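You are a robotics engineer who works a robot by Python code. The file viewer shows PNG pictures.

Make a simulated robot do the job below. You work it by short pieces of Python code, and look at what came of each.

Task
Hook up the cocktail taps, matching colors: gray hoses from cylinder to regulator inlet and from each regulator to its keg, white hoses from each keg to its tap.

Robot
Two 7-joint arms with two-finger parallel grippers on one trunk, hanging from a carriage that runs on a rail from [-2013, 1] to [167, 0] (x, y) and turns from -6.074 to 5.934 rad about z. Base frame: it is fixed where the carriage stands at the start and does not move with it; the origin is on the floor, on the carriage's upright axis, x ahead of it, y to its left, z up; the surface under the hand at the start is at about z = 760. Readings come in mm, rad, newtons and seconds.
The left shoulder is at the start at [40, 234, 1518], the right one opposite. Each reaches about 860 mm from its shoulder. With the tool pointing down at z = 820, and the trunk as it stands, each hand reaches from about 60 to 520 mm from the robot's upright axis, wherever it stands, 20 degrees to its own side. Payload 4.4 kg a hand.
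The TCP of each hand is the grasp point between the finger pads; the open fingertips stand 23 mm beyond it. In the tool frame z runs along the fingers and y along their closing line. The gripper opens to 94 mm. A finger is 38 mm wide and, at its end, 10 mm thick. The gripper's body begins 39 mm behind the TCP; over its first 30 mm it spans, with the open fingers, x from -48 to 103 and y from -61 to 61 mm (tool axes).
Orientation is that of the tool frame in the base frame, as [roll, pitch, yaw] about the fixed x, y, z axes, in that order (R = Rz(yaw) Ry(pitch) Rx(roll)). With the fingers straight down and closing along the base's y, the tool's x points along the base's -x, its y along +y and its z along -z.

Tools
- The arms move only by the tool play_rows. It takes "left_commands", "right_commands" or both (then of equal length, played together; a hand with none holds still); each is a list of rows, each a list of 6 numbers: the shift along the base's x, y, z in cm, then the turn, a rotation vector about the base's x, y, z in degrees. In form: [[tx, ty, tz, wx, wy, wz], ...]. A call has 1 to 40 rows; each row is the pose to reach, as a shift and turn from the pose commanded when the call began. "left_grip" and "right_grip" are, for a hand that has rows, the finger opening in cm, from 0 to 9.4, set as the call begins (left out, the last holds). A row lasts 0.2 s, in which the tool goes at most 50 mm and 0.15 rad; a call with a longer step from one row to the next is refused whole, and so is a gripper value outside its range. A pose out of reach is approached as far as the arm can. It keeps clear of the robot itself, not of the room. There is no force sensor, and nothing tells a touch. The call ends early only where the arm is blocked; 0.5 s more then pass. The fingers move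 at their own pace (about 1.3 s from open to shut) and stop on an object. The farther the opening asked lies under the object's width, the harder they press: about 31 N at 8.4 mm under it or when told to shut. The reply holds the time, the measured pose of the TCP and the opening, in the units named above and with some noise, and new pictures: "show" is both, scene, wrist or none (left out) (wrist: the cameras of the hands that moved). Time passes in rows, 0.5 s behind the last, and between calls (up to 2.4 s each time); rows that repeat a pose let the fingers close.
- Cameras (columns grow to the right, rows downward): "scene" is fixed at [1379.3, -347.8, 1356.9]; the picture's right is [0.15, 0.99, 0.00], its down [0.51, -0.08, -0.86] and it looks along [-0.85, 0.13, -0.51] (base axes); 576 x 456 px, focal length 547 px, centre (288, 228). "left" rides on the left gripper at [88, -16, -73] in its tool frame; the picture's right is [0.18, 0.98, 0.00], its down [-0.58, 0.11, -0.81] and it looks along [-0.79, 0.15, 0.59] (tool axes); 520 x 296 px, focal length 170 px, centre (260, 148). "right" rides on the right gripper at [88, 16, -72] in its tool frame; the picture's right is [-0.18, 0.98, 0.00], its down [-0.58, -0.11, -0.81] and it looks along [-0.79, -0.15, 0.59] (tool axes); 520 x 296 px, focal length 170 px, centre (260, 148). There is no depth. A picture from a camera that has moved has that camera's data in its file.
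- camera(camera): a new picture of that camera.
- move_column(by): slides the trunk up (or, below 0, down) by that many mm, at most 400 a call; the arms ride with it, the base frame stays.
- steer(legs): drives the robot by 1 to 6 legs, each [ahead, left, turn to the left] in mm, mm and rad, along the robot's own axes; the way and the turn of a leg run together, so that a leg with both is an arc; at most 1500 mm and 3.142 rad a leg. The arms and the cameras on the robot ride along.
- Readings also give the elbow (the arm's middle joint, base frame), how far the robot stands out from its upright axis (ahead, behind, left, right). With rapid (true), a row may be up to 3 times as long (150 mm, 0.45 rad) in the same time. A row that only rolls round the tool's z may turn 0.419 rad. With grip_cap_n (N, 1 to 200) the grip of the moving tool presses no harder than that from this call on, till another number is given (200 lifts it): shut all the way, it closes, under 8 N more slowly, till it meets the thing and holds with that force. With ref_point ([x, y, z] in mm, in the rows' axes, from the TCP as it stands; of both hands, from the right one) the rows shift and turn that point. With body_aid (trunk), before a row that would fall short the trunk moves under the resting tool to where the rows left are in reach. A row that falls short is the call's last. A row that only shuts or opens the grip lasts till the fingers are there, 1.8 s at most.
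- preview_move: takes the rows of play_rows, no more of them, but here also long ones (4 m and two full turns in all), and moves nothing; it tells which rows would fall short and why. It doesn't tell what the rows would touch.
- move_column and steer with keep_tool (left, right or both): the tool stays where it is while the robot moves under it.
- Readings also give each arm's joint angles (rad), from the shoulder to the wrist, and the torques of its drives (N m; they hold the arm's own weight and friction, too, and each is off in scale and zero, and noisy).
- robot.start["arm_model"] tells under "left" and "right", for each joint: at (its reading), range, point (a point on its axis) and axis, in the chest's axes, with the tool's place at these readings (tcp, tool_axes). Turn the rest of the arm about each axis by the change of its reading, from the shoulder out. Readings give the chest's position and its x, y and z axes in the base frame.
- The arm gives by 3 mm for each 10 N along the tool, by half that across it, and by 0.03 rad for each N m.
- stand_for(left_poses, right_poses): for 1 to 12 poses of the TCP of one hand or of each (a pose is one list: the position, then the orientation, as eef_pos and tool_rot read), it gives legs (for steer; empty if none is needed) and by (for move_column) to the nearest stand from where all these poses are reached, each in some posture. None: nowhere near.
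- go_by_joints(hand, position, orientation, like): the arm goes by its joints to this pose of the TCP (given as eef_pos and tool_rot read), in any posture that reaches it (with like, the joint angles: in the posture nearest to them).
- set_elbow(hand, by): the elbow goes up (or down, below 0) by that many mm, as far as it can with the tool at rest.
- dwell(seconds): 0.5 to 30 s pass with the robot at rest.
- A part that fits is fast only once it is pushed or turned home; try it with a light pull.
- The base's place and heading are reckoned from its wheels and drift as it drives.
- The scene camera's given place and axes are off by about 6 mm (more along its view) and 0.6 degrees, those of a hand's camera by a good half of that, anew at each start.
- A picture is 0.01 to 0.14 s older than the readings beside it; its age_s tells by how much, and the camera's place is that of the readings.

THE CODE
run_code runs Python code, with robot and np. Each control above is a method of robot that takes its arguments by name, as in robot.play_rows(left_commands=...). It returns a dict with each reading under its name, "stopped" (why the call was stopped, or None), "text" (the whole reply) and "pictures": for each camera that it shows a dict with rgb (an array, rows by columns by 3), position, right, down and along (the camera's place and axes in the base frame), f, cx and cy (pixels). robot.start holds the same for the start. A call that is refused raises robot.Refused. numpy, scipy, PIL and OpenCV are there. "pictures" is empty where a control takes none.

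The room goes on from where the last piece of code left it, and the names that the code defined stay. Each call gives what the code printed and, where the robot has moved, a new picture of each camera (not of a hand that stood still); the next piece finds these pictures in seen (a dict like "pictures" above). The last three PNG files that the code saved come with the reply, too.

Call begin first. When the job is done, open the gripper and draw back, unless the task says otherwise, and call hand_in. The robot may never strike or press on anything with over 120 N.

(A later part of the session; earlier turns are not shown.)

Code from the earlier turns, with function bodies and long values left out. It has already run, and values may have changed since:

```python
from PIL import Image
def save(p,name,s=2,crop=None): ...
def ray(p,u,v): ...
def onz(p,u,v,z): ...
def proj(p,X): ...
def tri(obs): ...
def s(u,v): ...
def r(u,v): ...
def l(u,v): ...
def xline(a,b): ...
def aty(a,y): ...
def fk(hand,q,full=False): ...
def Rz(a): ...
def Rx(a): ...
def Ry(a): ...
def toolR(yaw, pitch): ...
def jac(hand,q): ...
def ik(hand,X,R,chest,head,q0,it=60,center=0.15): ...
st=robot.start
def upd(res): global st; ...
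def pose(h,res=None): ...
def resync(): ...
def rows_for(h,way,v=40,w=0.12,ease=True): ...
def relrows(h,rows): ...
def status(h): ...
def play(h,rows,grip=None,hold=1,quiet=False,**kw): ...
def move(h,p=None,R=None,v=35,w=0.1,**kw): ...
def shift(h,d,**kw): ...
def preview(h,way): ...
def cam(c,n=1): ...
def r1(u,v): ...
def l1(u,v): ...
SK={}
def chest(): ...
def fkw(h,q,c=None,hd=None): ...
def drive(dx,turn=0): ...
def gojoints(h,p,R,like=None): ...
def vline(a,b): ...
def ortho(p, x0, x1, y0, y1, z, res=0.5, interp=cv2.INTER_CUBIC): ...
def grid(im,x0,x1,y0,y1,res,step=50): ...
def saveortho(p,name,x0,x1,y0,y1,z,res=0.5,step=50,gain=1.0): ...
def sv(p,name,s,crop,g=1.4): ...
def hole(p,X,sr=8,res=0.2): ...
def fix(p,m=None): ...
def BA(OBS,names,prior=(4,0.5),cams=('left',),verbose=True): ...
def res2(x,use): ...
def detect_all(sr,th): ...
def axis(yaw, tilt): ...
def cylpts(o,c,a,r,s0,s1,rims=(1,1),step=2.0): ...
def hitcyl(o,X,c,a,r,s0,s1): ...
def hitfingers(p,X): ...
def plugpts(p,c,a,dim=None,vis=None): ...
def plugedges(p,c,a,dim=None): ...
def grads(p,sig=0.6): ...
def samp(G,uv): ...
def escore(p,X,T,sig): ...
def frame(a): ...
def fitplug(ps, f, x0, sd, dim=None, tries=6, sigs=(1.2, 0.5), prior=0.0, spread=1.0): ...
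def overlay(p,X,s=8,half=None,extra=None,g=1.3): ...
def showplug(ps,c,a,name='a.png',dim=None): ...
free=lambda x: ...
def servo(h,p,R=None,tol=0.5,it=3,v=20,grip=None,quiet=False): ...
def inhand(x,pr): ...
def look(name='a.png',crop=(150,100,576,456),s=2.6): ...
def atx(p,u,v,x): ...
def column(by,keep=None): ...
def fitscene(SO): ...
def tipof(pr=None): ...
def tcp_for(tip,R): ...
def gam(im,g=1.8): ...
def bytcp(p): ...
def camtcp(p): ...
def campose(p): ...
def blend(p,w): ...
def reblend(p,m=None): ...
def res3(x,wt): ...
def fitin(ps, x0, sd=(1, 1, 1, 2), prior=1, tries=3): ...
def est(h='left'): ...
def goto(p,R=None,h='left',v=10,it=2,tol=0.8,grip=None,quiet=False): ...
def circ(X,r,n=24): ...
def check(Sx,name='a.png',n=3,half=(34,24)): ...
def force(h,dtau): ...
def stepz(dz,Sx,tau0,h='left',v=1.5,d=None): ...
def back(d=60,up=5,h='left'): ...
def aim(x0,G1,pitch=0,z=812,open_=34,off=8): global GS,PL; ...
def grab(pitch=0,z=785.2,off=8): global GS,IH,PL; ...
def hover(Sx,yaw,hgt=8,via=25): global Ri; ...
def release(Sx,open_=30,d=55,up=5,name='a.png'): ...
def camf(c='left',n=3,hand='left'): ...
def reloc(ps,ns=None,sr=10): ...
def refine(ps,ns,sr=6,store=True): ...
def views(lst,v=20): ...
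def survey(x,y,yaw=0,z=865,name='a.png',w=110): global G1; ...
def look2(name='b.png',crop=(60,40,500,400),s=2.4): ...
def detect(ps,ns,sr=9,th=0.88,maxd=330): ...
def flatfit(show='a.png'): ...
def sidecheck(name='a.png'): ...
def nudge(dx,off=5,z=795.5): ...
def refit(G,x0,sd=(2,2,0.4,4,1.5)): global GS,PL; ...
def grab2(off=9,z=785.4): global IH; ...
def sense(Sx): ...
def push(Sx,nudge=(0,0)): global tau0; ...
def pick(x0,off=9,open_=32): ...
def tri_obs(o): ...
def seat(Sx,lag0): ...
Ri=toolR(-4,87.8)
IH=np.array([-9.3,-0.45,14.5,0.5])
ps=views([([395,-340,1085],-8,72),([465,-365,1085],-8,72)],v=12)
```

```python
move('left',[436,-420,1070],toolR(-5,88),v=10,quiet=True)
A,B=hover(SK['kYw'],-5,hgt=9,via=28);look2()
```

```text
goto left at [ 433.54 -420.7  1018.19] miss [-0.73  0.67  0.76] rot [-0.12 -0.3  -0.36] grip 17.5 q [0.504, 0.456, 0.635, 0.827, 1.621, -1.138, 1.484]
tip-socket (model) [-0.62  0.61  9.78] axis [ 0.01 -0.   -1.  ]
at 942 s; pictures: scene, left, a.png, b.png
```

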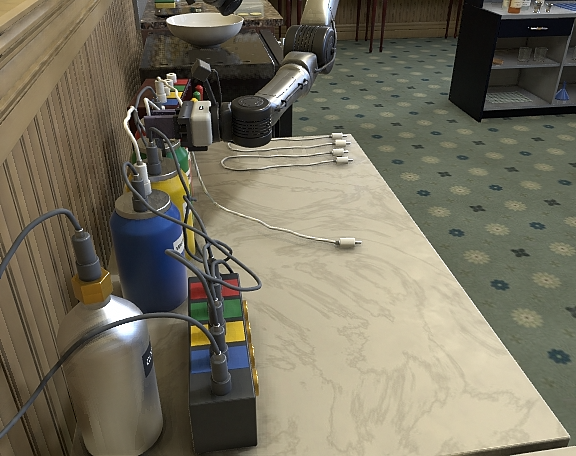

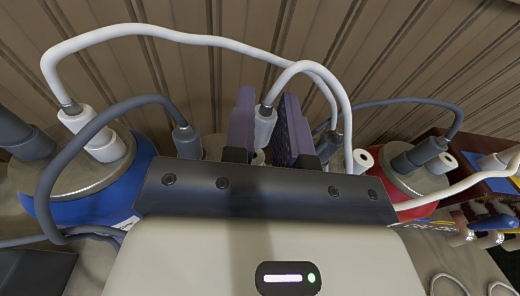

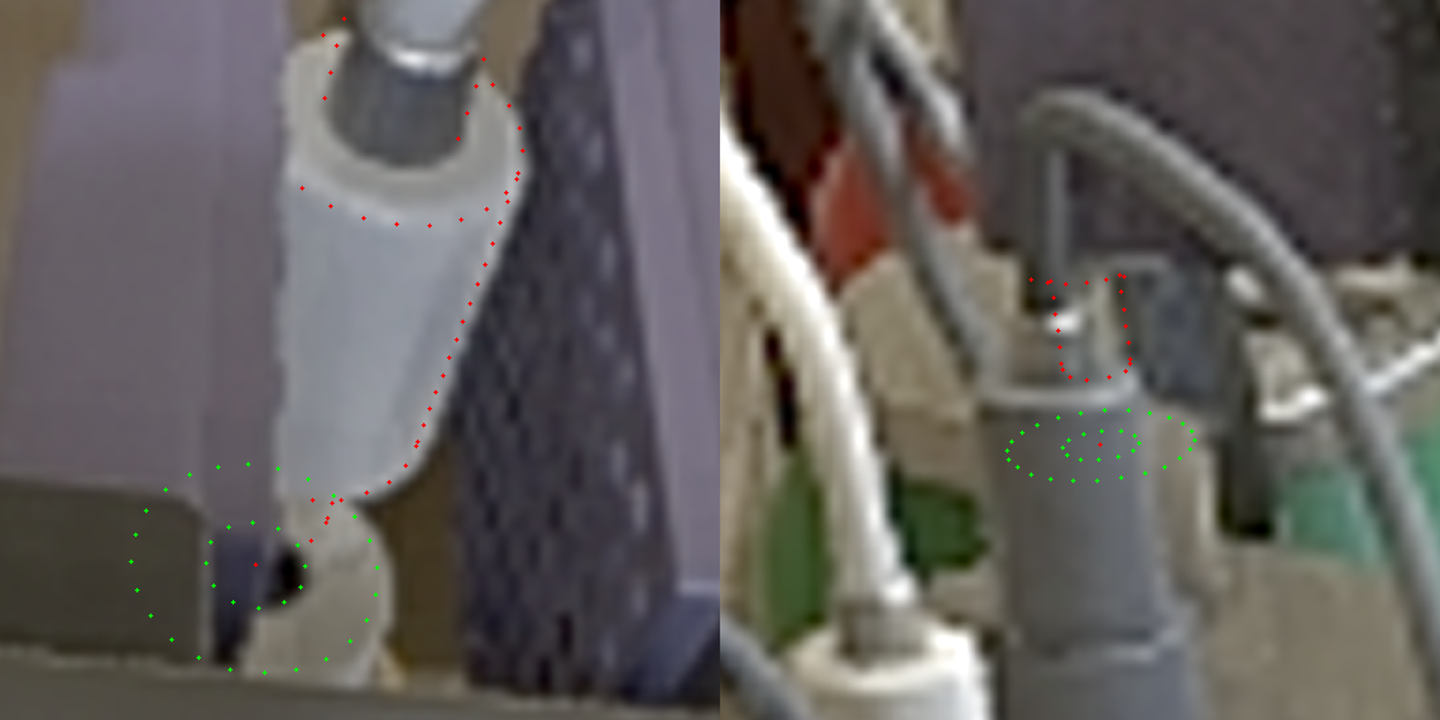

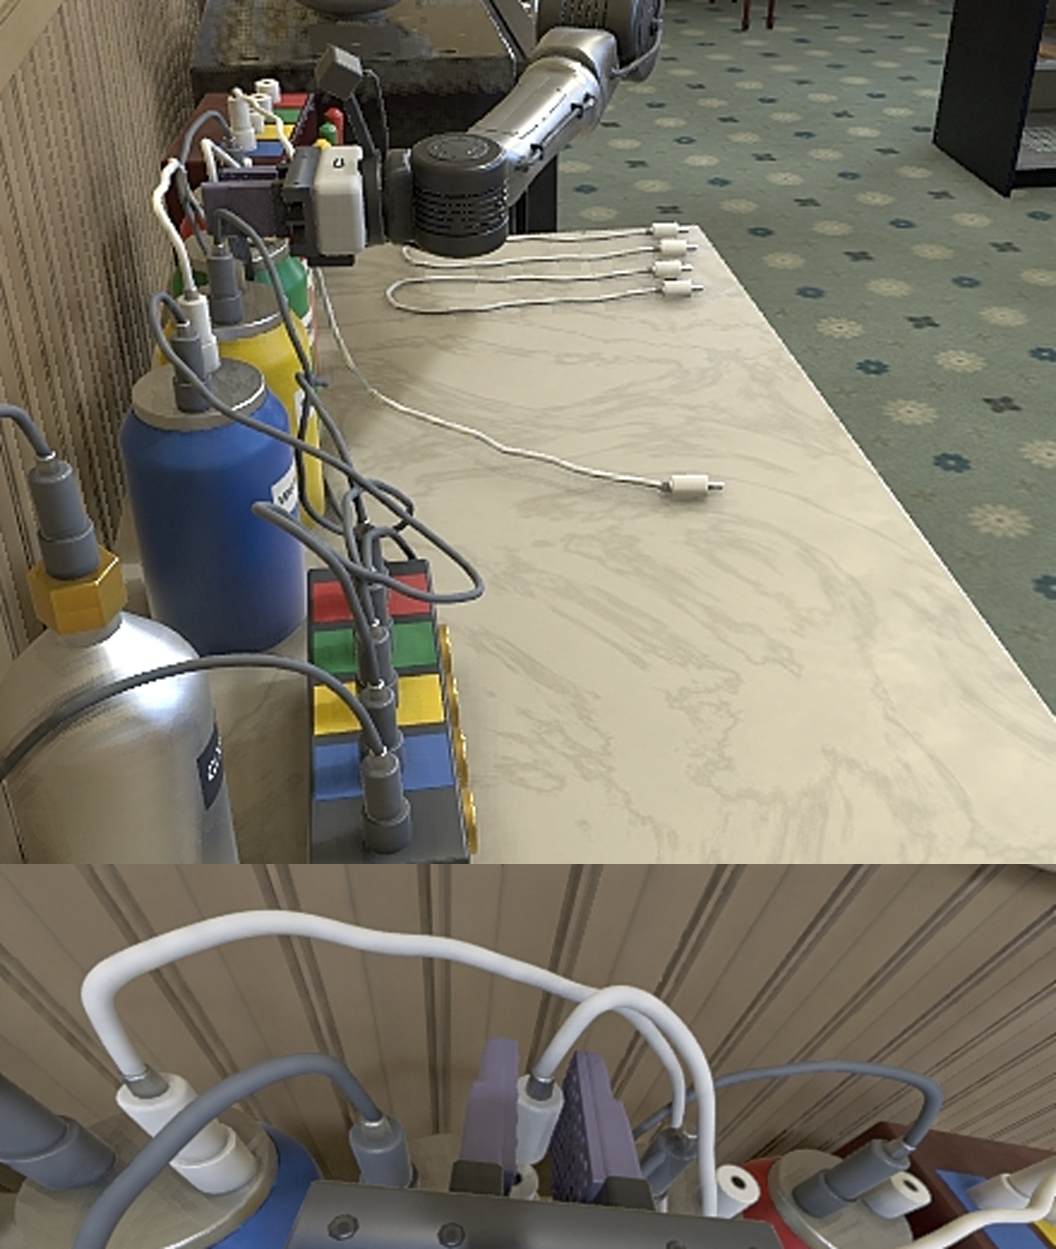

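```python
FM=18
ok=push(SK['kYw'],(-0.3,0));print(ok)
if ok: release(SK['kYw'],open_=30);look2()
```

```text
push (tip z, lag, Fz) [(1.0, -0.7, 0), (-0.3, -0.0, 0), (-1.8, 0.5, 0), (-2.6, 1.7, -1), (-4.4, 1.8, -4), (-7.2, 1.1, -3), (-7.8, 2.5, -6), (-9.6, 2.6, -9), (-9.4, 4.9, -11), (-12.5, 3.7, -9), (-13.5, 4.8, -9), (-13.6, 6.5, -14), (-13.7, 8.4, -21)] tip [  0.01   0.21 -13.66]
pull [(-13.8, 1.3, -4), (-13.9, 0.1, -3), (-13.4, -0.6, 0), (-14.3, -2.6, 2), (-13.3, -2.9, 6)]
press -13.1 -19
rest -14.0 [-2. -2. -2.]
HELD
True
at 959 s; pictures: scene, left, c.png, a.png, b.png
```

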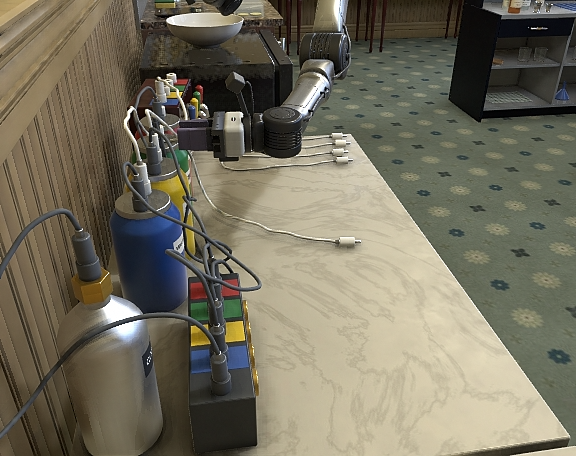

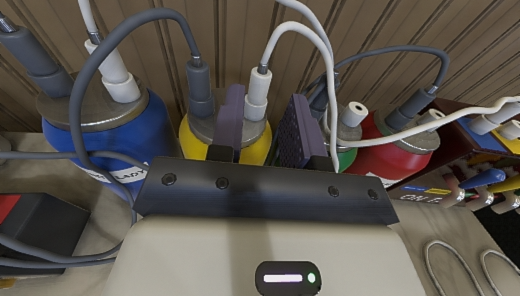

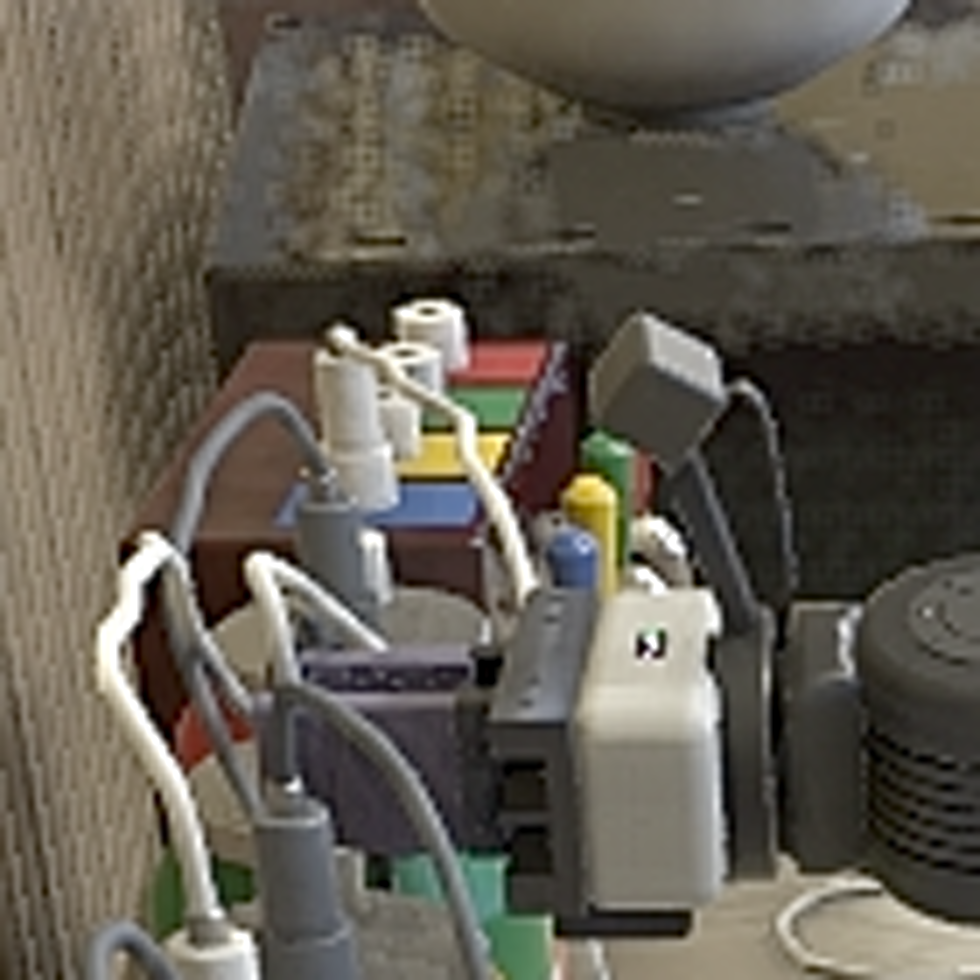

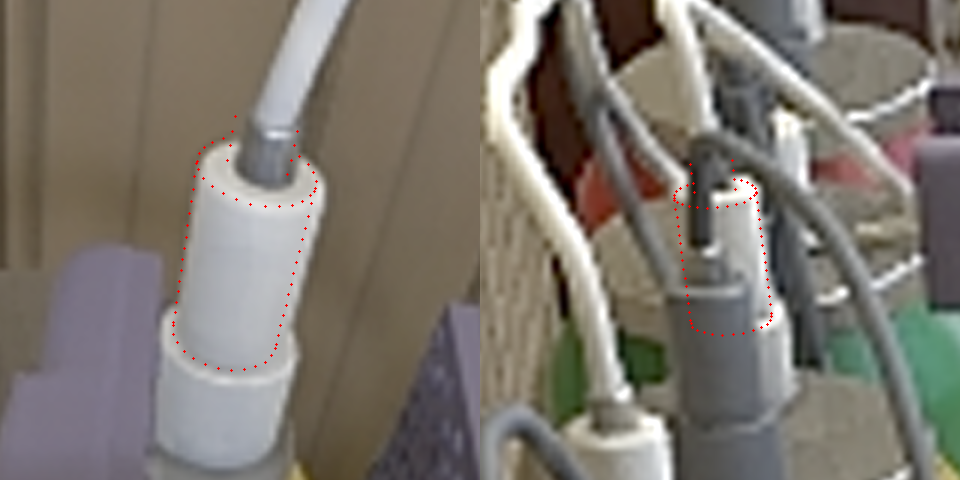

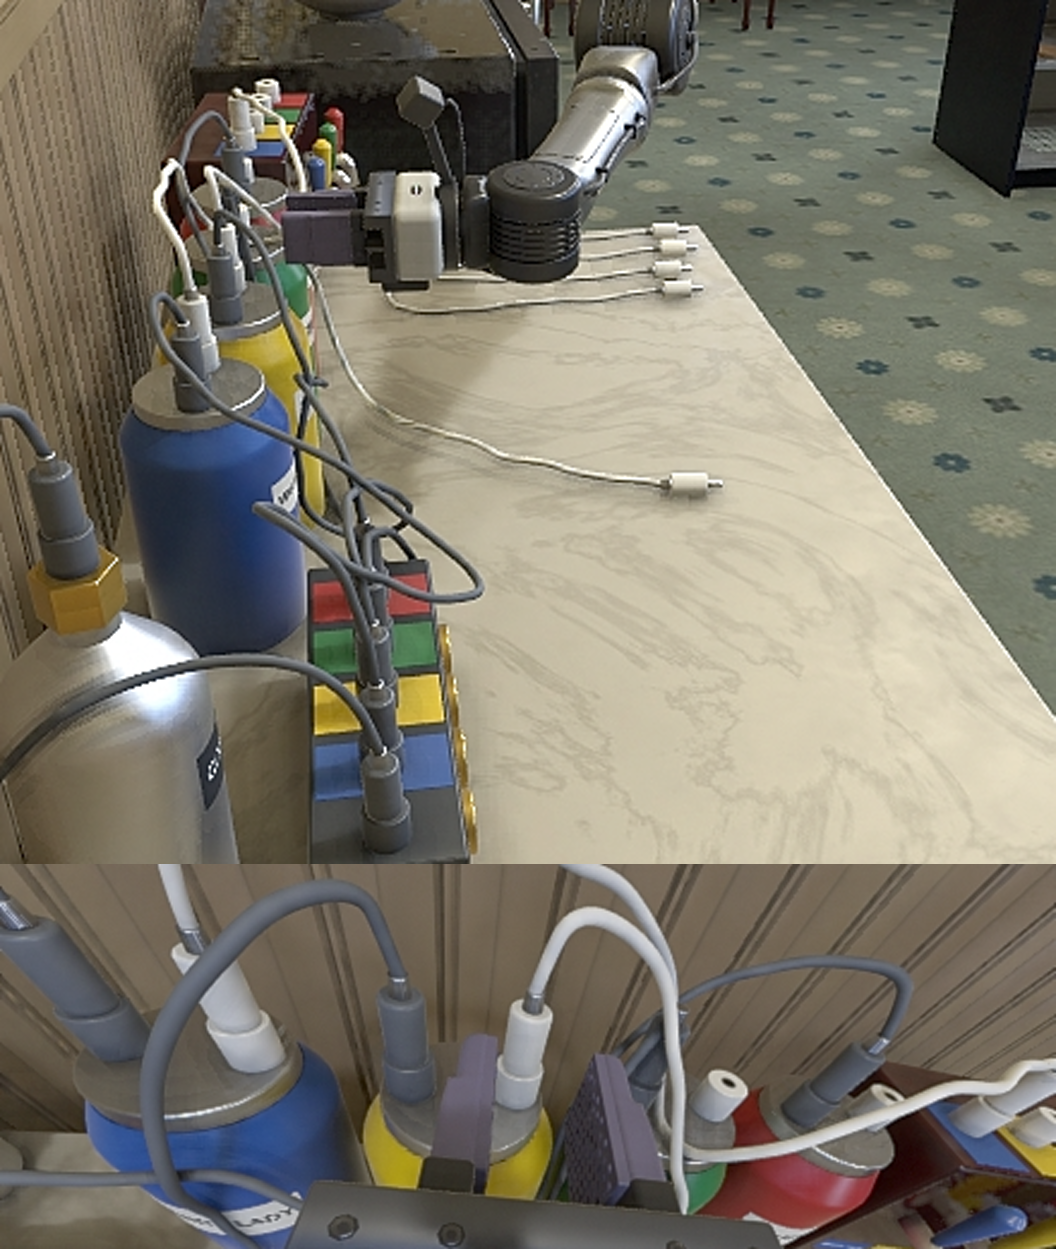

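```python
B=camf('scene');P=onz(B,347,241,769);print(P,onz(B,336,241,769),onz(B,361,241,769))
back(90,25)
move('left',[400,-170,1010],toolR(0,45),v=18,quiet=True)
drive(70)
survey(P[0],P[1],-3)
```

```text
[475.91 -76.28 769.  ] [472.43 -98.27 769.  ] [480.35 -48.29 769.  ]
robot [-221.4, 1.2, -1.29] chest (array([-220.7,   -0.2, 1351. ]), np.float64(-1.2916862395390325)) out [450.0, 96.0, 710.0, 551.0]
[-0.363, 0.532, 0.757, 1.353, 1.264, -1.192, 1.89]
at 967 s; pictures: scene, right, left, a.png
```

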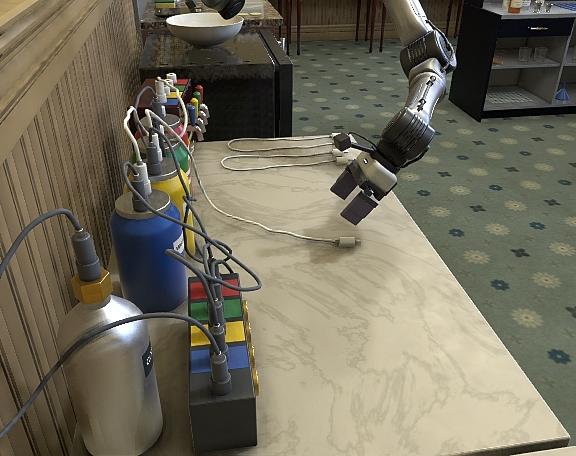

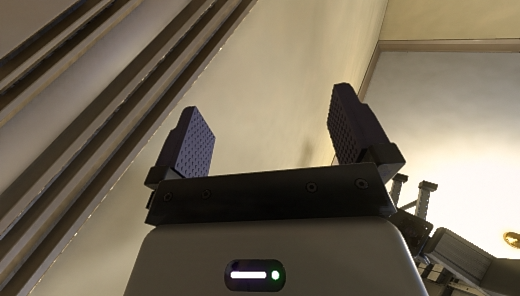

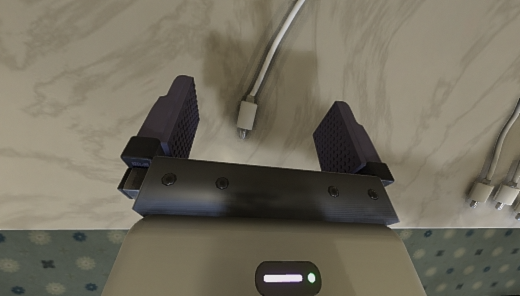

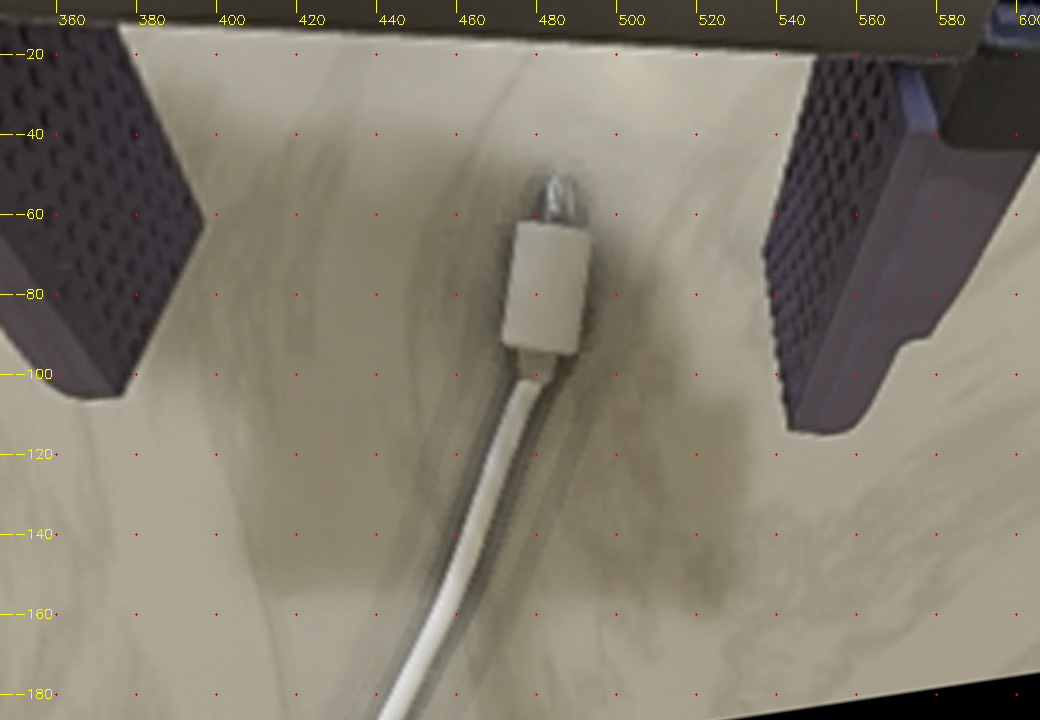

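```python
pick([482.5,-78.2,769.3,-6.5,0],off=10,open_=32);IH[1]=-0.45
```

```text
plug [482.69 -78.9  770.51  -7.41   1.37] -4.18 q [-0.206, 0.705, 0.339, 1.229, 0.749, -1.333, 2.229]
at [480.29 -88.39 784.96] plug before closing, tool frame [-8.42 -1.4  13.99] tilt 2.2 skew 1.1
grip 17.4
IH [-8.21 -0.23 13.96  2.65] -3.86
flat: zt 15.8 tl 0.0 -> [-10.     0.24  15.44   0.18] -3.61
IH used [-9.47  0.1  15.    0.92]
at 978 s; pictures: scene, left, b.png, a.png
```

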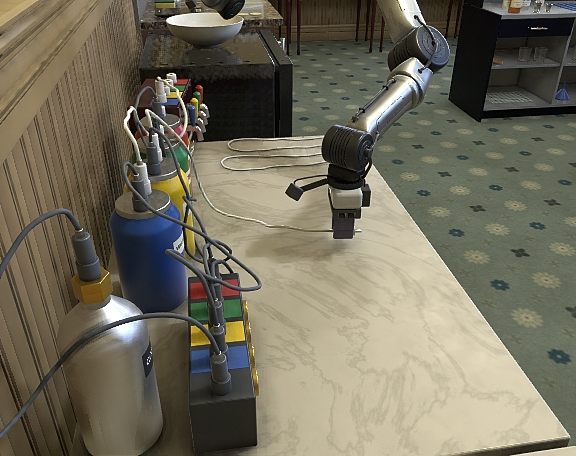

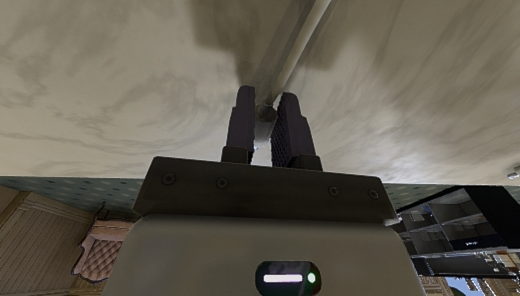

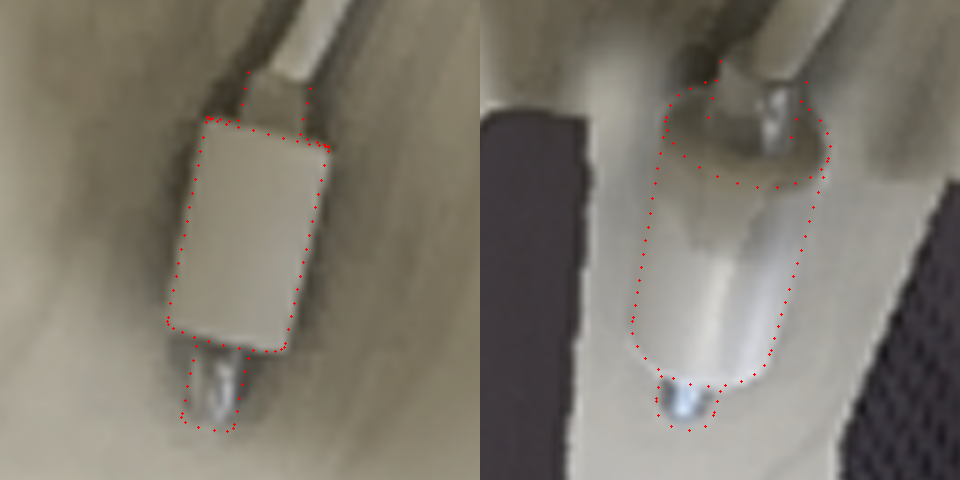

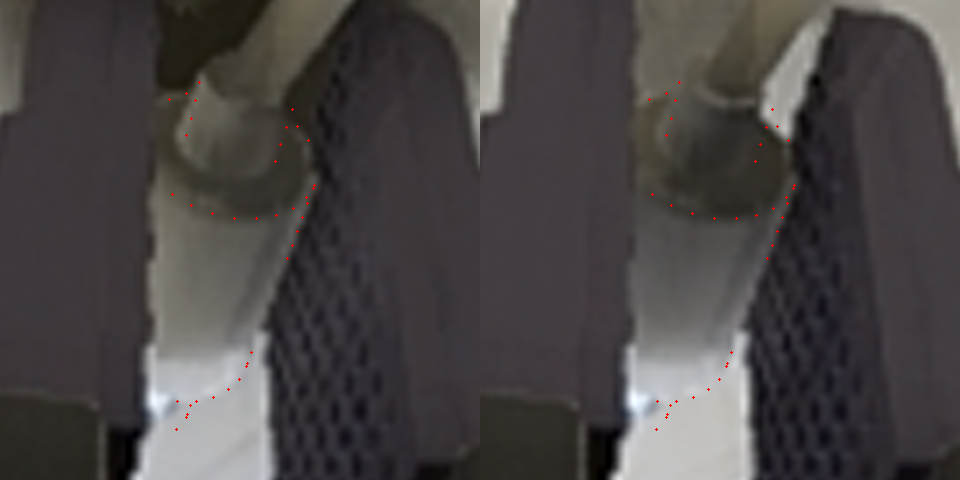

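```python
IH=np.array([-9.9,-0.45,15.5,0.5])
move('left',[450,-110,900],toolR(0,20),v=12,quiet=True)
move('left',[370,-130,1050],toolR(0,45),v=14,quiet=True)
drive(-400-chest()[0][0])
move('left',[140,-230,1090],toolR(3,58),v=14,quiet=True)
column(170)
W=[([40,-320,1285],toolR(3,60)),([0,-410,1280],toolR(0,65)),([-10,-505,1260],toolR(0,70))]
print(preview('left',W))
move('left',*W[0],v=12,hold=3,quiet=True);print(st['left_joint angles']);look2()
```

```text
robot [-401.4, 0.8, -1.29] chest (array([-402.5,    0.3, 1352. ]), np.float64(-1.2936505451314688)) out [450.0, 171.0, 620.0, 552.0]
chest [-403.8, 0.1, 1518.9]
every row is in reach
None
[0.023, 0.026, 0.49, 2.37, 0.613, -1.499, 2.697]
at 994 s; pictures: scene, right, left, b.png
```

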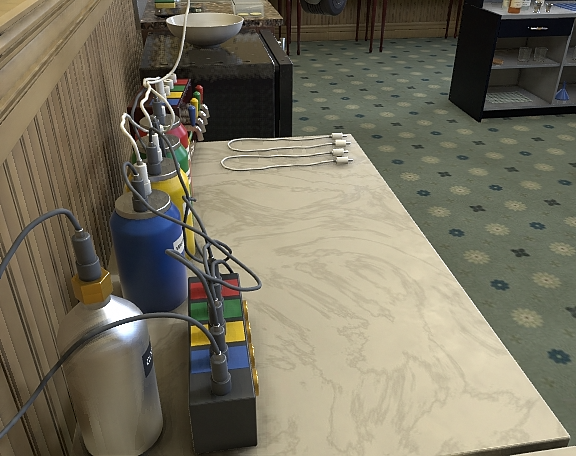

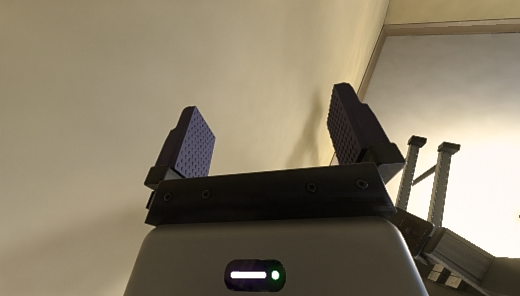

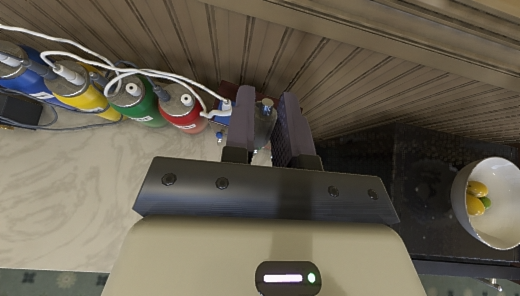

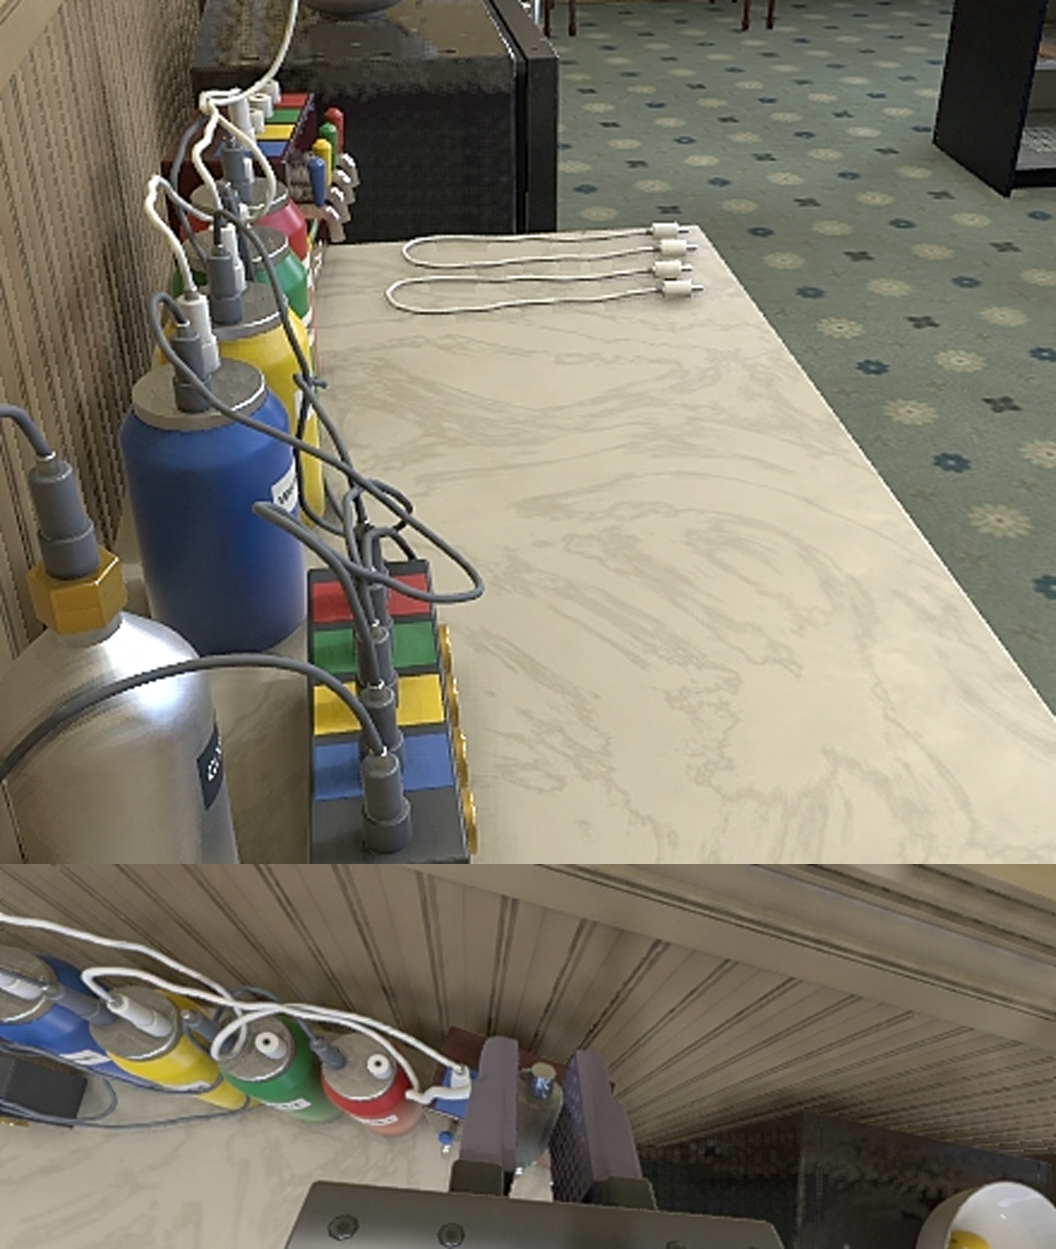

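```python
A=camf('left',4);sv(A,'a.png',5,(0,10,280,180))
B=camf('scene',4);sv(B,'b.png',6,(100,0,260,180))
for z in (850,900,950): print(z,onz(A,452,195,z),onz(B,205,28,z),onz(B,205,15,z),onz(B,167,21,z),onz(B,244,21,z))
```

```text
850 [-801.2  -303.96  850.  ] [-1346.62  -288.6    850.  ] [-1700.02  -275.67   850.  ] [-1552.27  -469.02   850.  ] [-1501.29   -89.2    850.  ]
900 [-722.27 -303.28  900.  ] [-1076.    -294.95   900.  ] [-1394.34  -283.31   900.  ] [-1261.25  -457.47   900.  ] [-1215.33  -115.34   900.  ]
950 [-643.33 -302.6   950.  ] [-805.39 -301.3   950.  ] [-1088.67  -290.94   950.  ] [-970.23 -445.92  950.  ] [-929.37 -141.47  950.  ]
at 994 s; pictures: a.png, b.png
```

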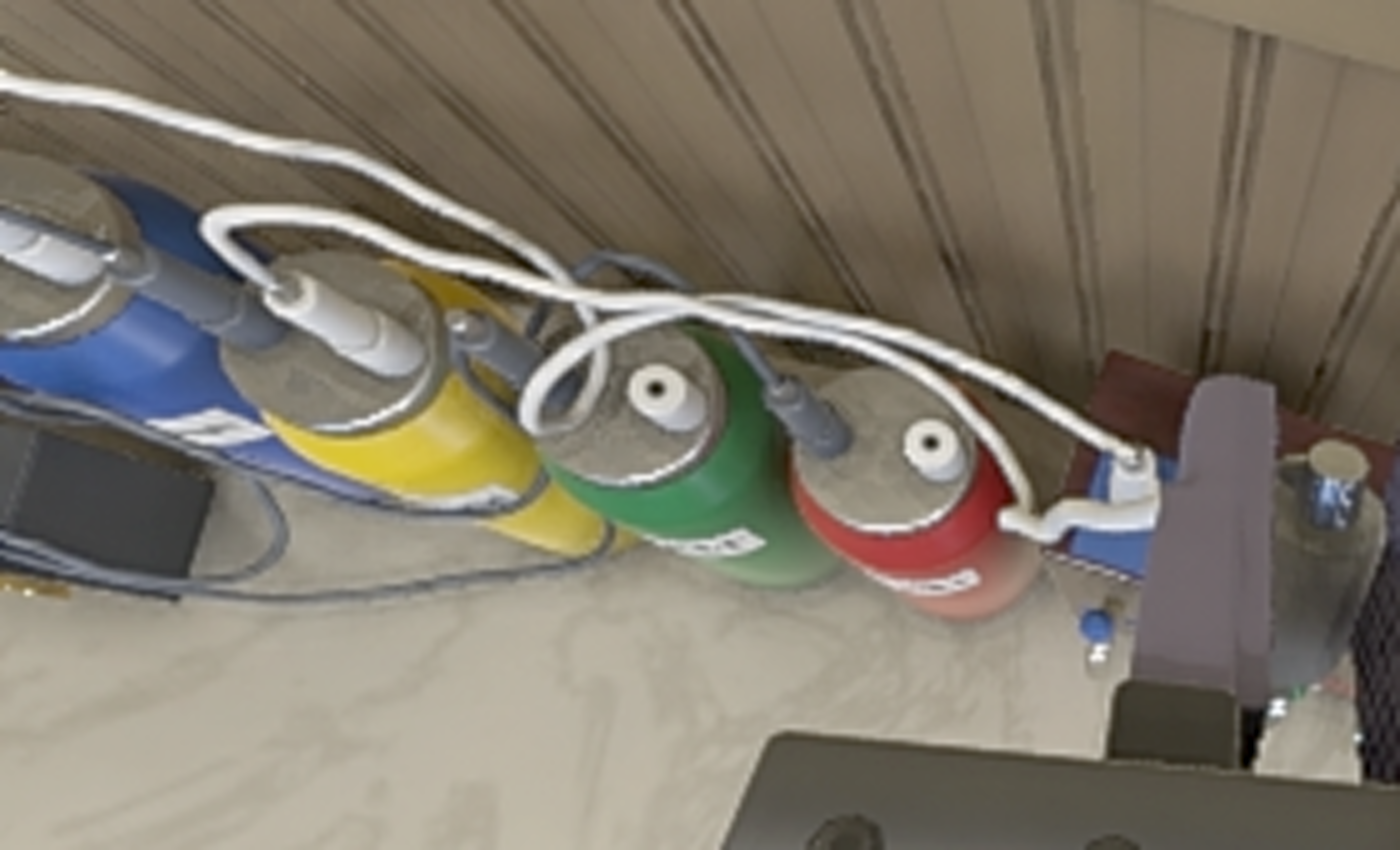

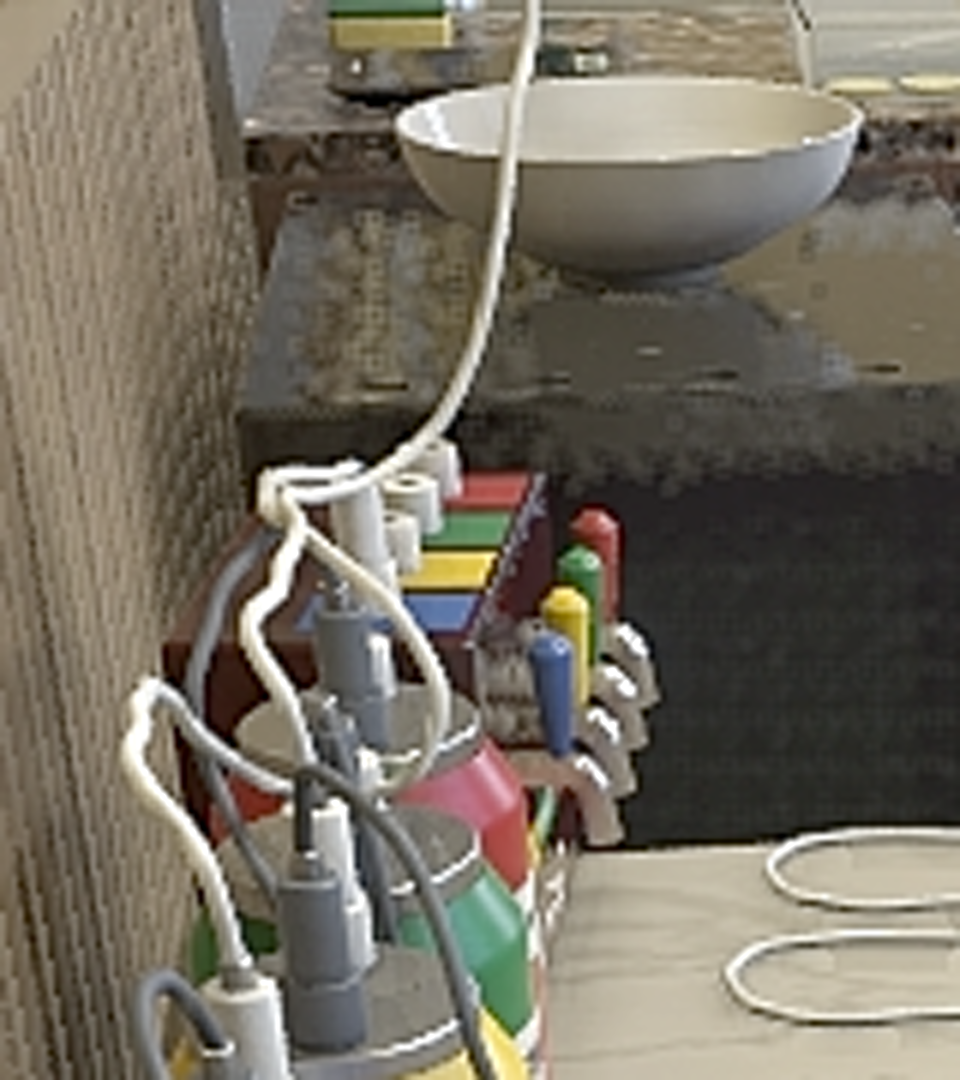

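```python
print({k:st[k] for k in st if 'elbow' in k}, st['right_joint angles'])
move('left',[0,-410,1280],toolR(0,65),v=12,quiet=True)
move('left',[-10,-505,1255],toolR(0,70),v=10,quiet=True)
column(-65)
W=[([-60,-515,1140],toolR(0,75)),([-80,-515,1080],toolR(0,78)),([30,-510,1075],toolR(0,80)),([38,-412,1050],toolR(-4,88)),([38,-412,990],toolR(-4,88))]
print(preview('left',W))
move('left',*W[0],v=10,quiet=True);move('left',*W[1],v=8,hold=3,quiet=True);print(st['left_joint angles'])
B=camf('scene',4);sv(B,'b.png',6,(100,0,260,180))
```

```text
{'left_elbow': [-131.3, -0.5, 1146.5], 'right_elbow': [-830.0, -224.9, 1236.3]} [0.115, 0.728, -0.511, 2.508, 0.173, -0.445, 0.682]
chest [-402.9, -0.2, 1457.9]
every row is in reach
None
[0.099, -0.148, 0.099, 1.656, 0.639, -0.538, 2.335]
at 1004 s; pictures: scene, right, left, b.png
```

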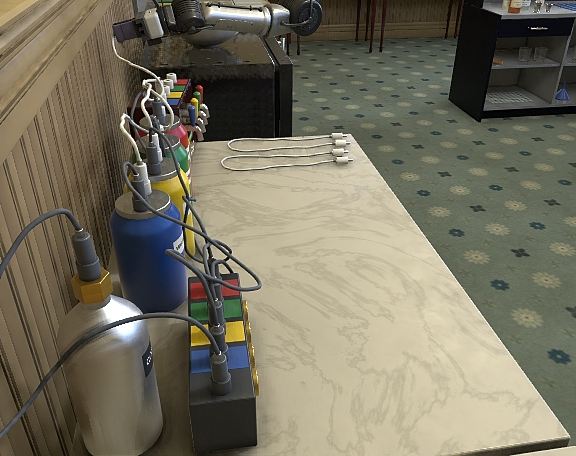

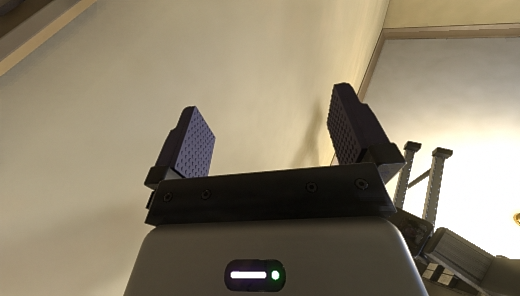

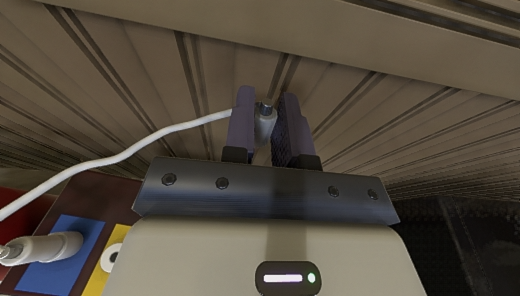

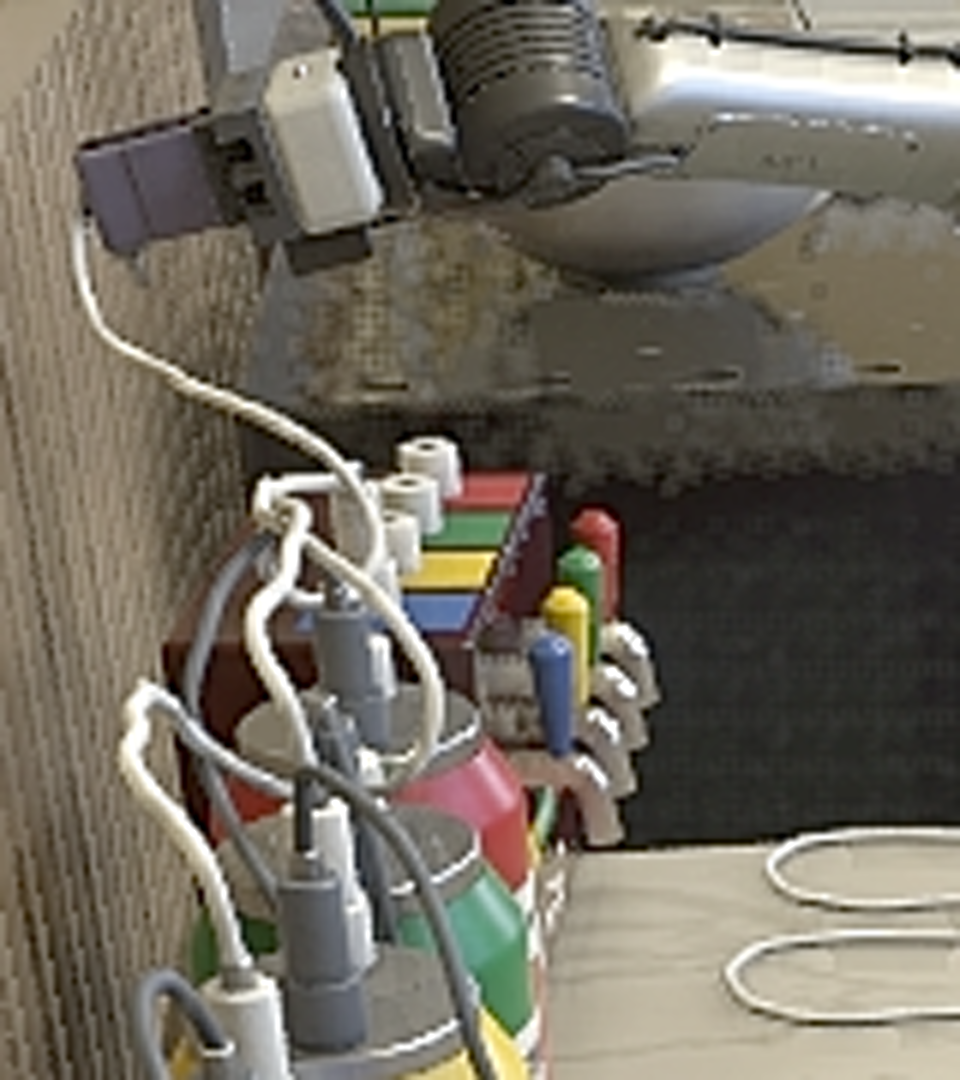

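```python
ps=views([([-20,-490,1075],0,78),([5,-405,1065],-5,70),([65,-395,1075],-5,68)],v=8)
reloc(ps,['kRw','tY','tG','tR']);sv(ps[-1],'a.png',3,(0,0,520,260));B=camf('scene',4);sv(B,'b.png',6,(100,0,260,180))
```

```text
reloc 3 obs; shift [-1.62  0.92] deg -0.04 res [('kRw', [-0.2, -0.1]), ('kRw', [-0.7, 0.1]), ('tR', [1.3, 0.0])]
at 1012 s; pictures: scene, left, a.png, b.png
```

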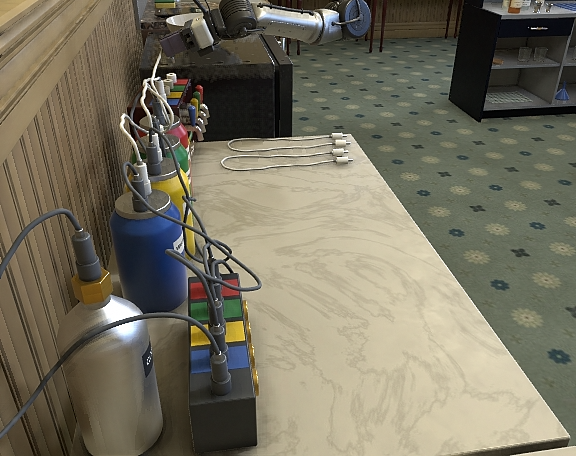

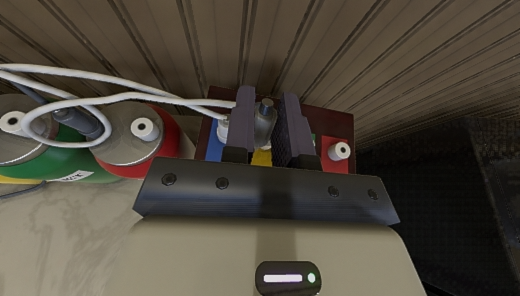

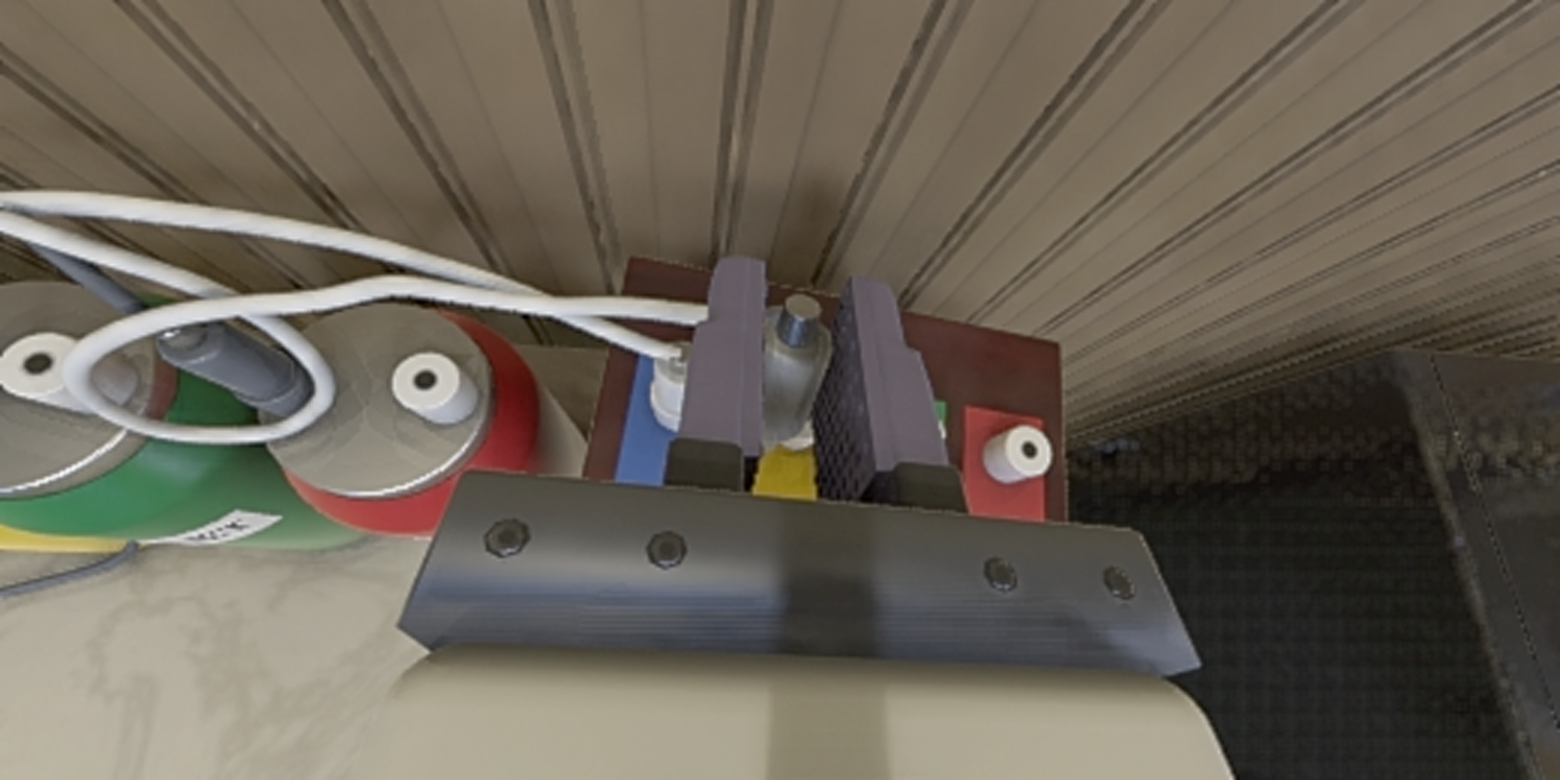

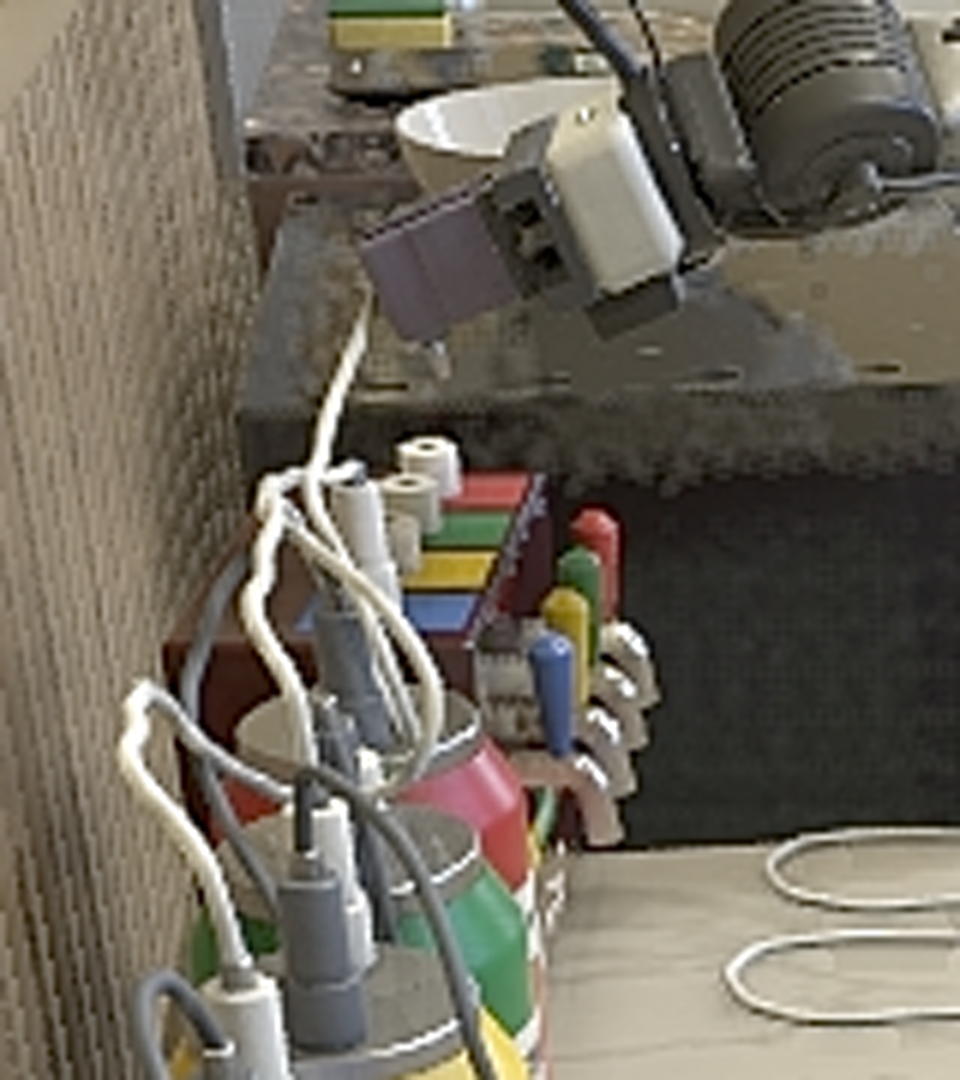

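```python
def hovert(Sx,yaw,hgt=9,via=28,tilt=1.5):
    global Ri
    Ri=toolR(yaw,90-IH[3]-tilt)
    move('left',tcp_for(Sx+[0,0,via],Ri),Ri,v=8,quiet=True)
    goto(tcp_for(Sx+[0,0,hgt],Ri),Ri,v=5)
    return check(Sx)
move('left',[38,-425,1060],toolR(-4,86),v=8,quiet=True)
A,B=hovert(SK['tY'],-4);sv(B,'b.png',6,(100,0,260,180))
```

```text
goto left at [  37.02 -412.39 1017.89] miss [-0.33  0.63 -0.53] rot [-0.1   0.31  0.06] grip 17.4 q [-0.04, 0.091, 0.264, 1.501, 1.73, -0.616, 1.478]
tip-socket (model) [-0.52  0.57  8.5 ] axis [-0.    0.02 -1.  ]
at 1016 s; pictures: scene, left, a.png, b.png
```

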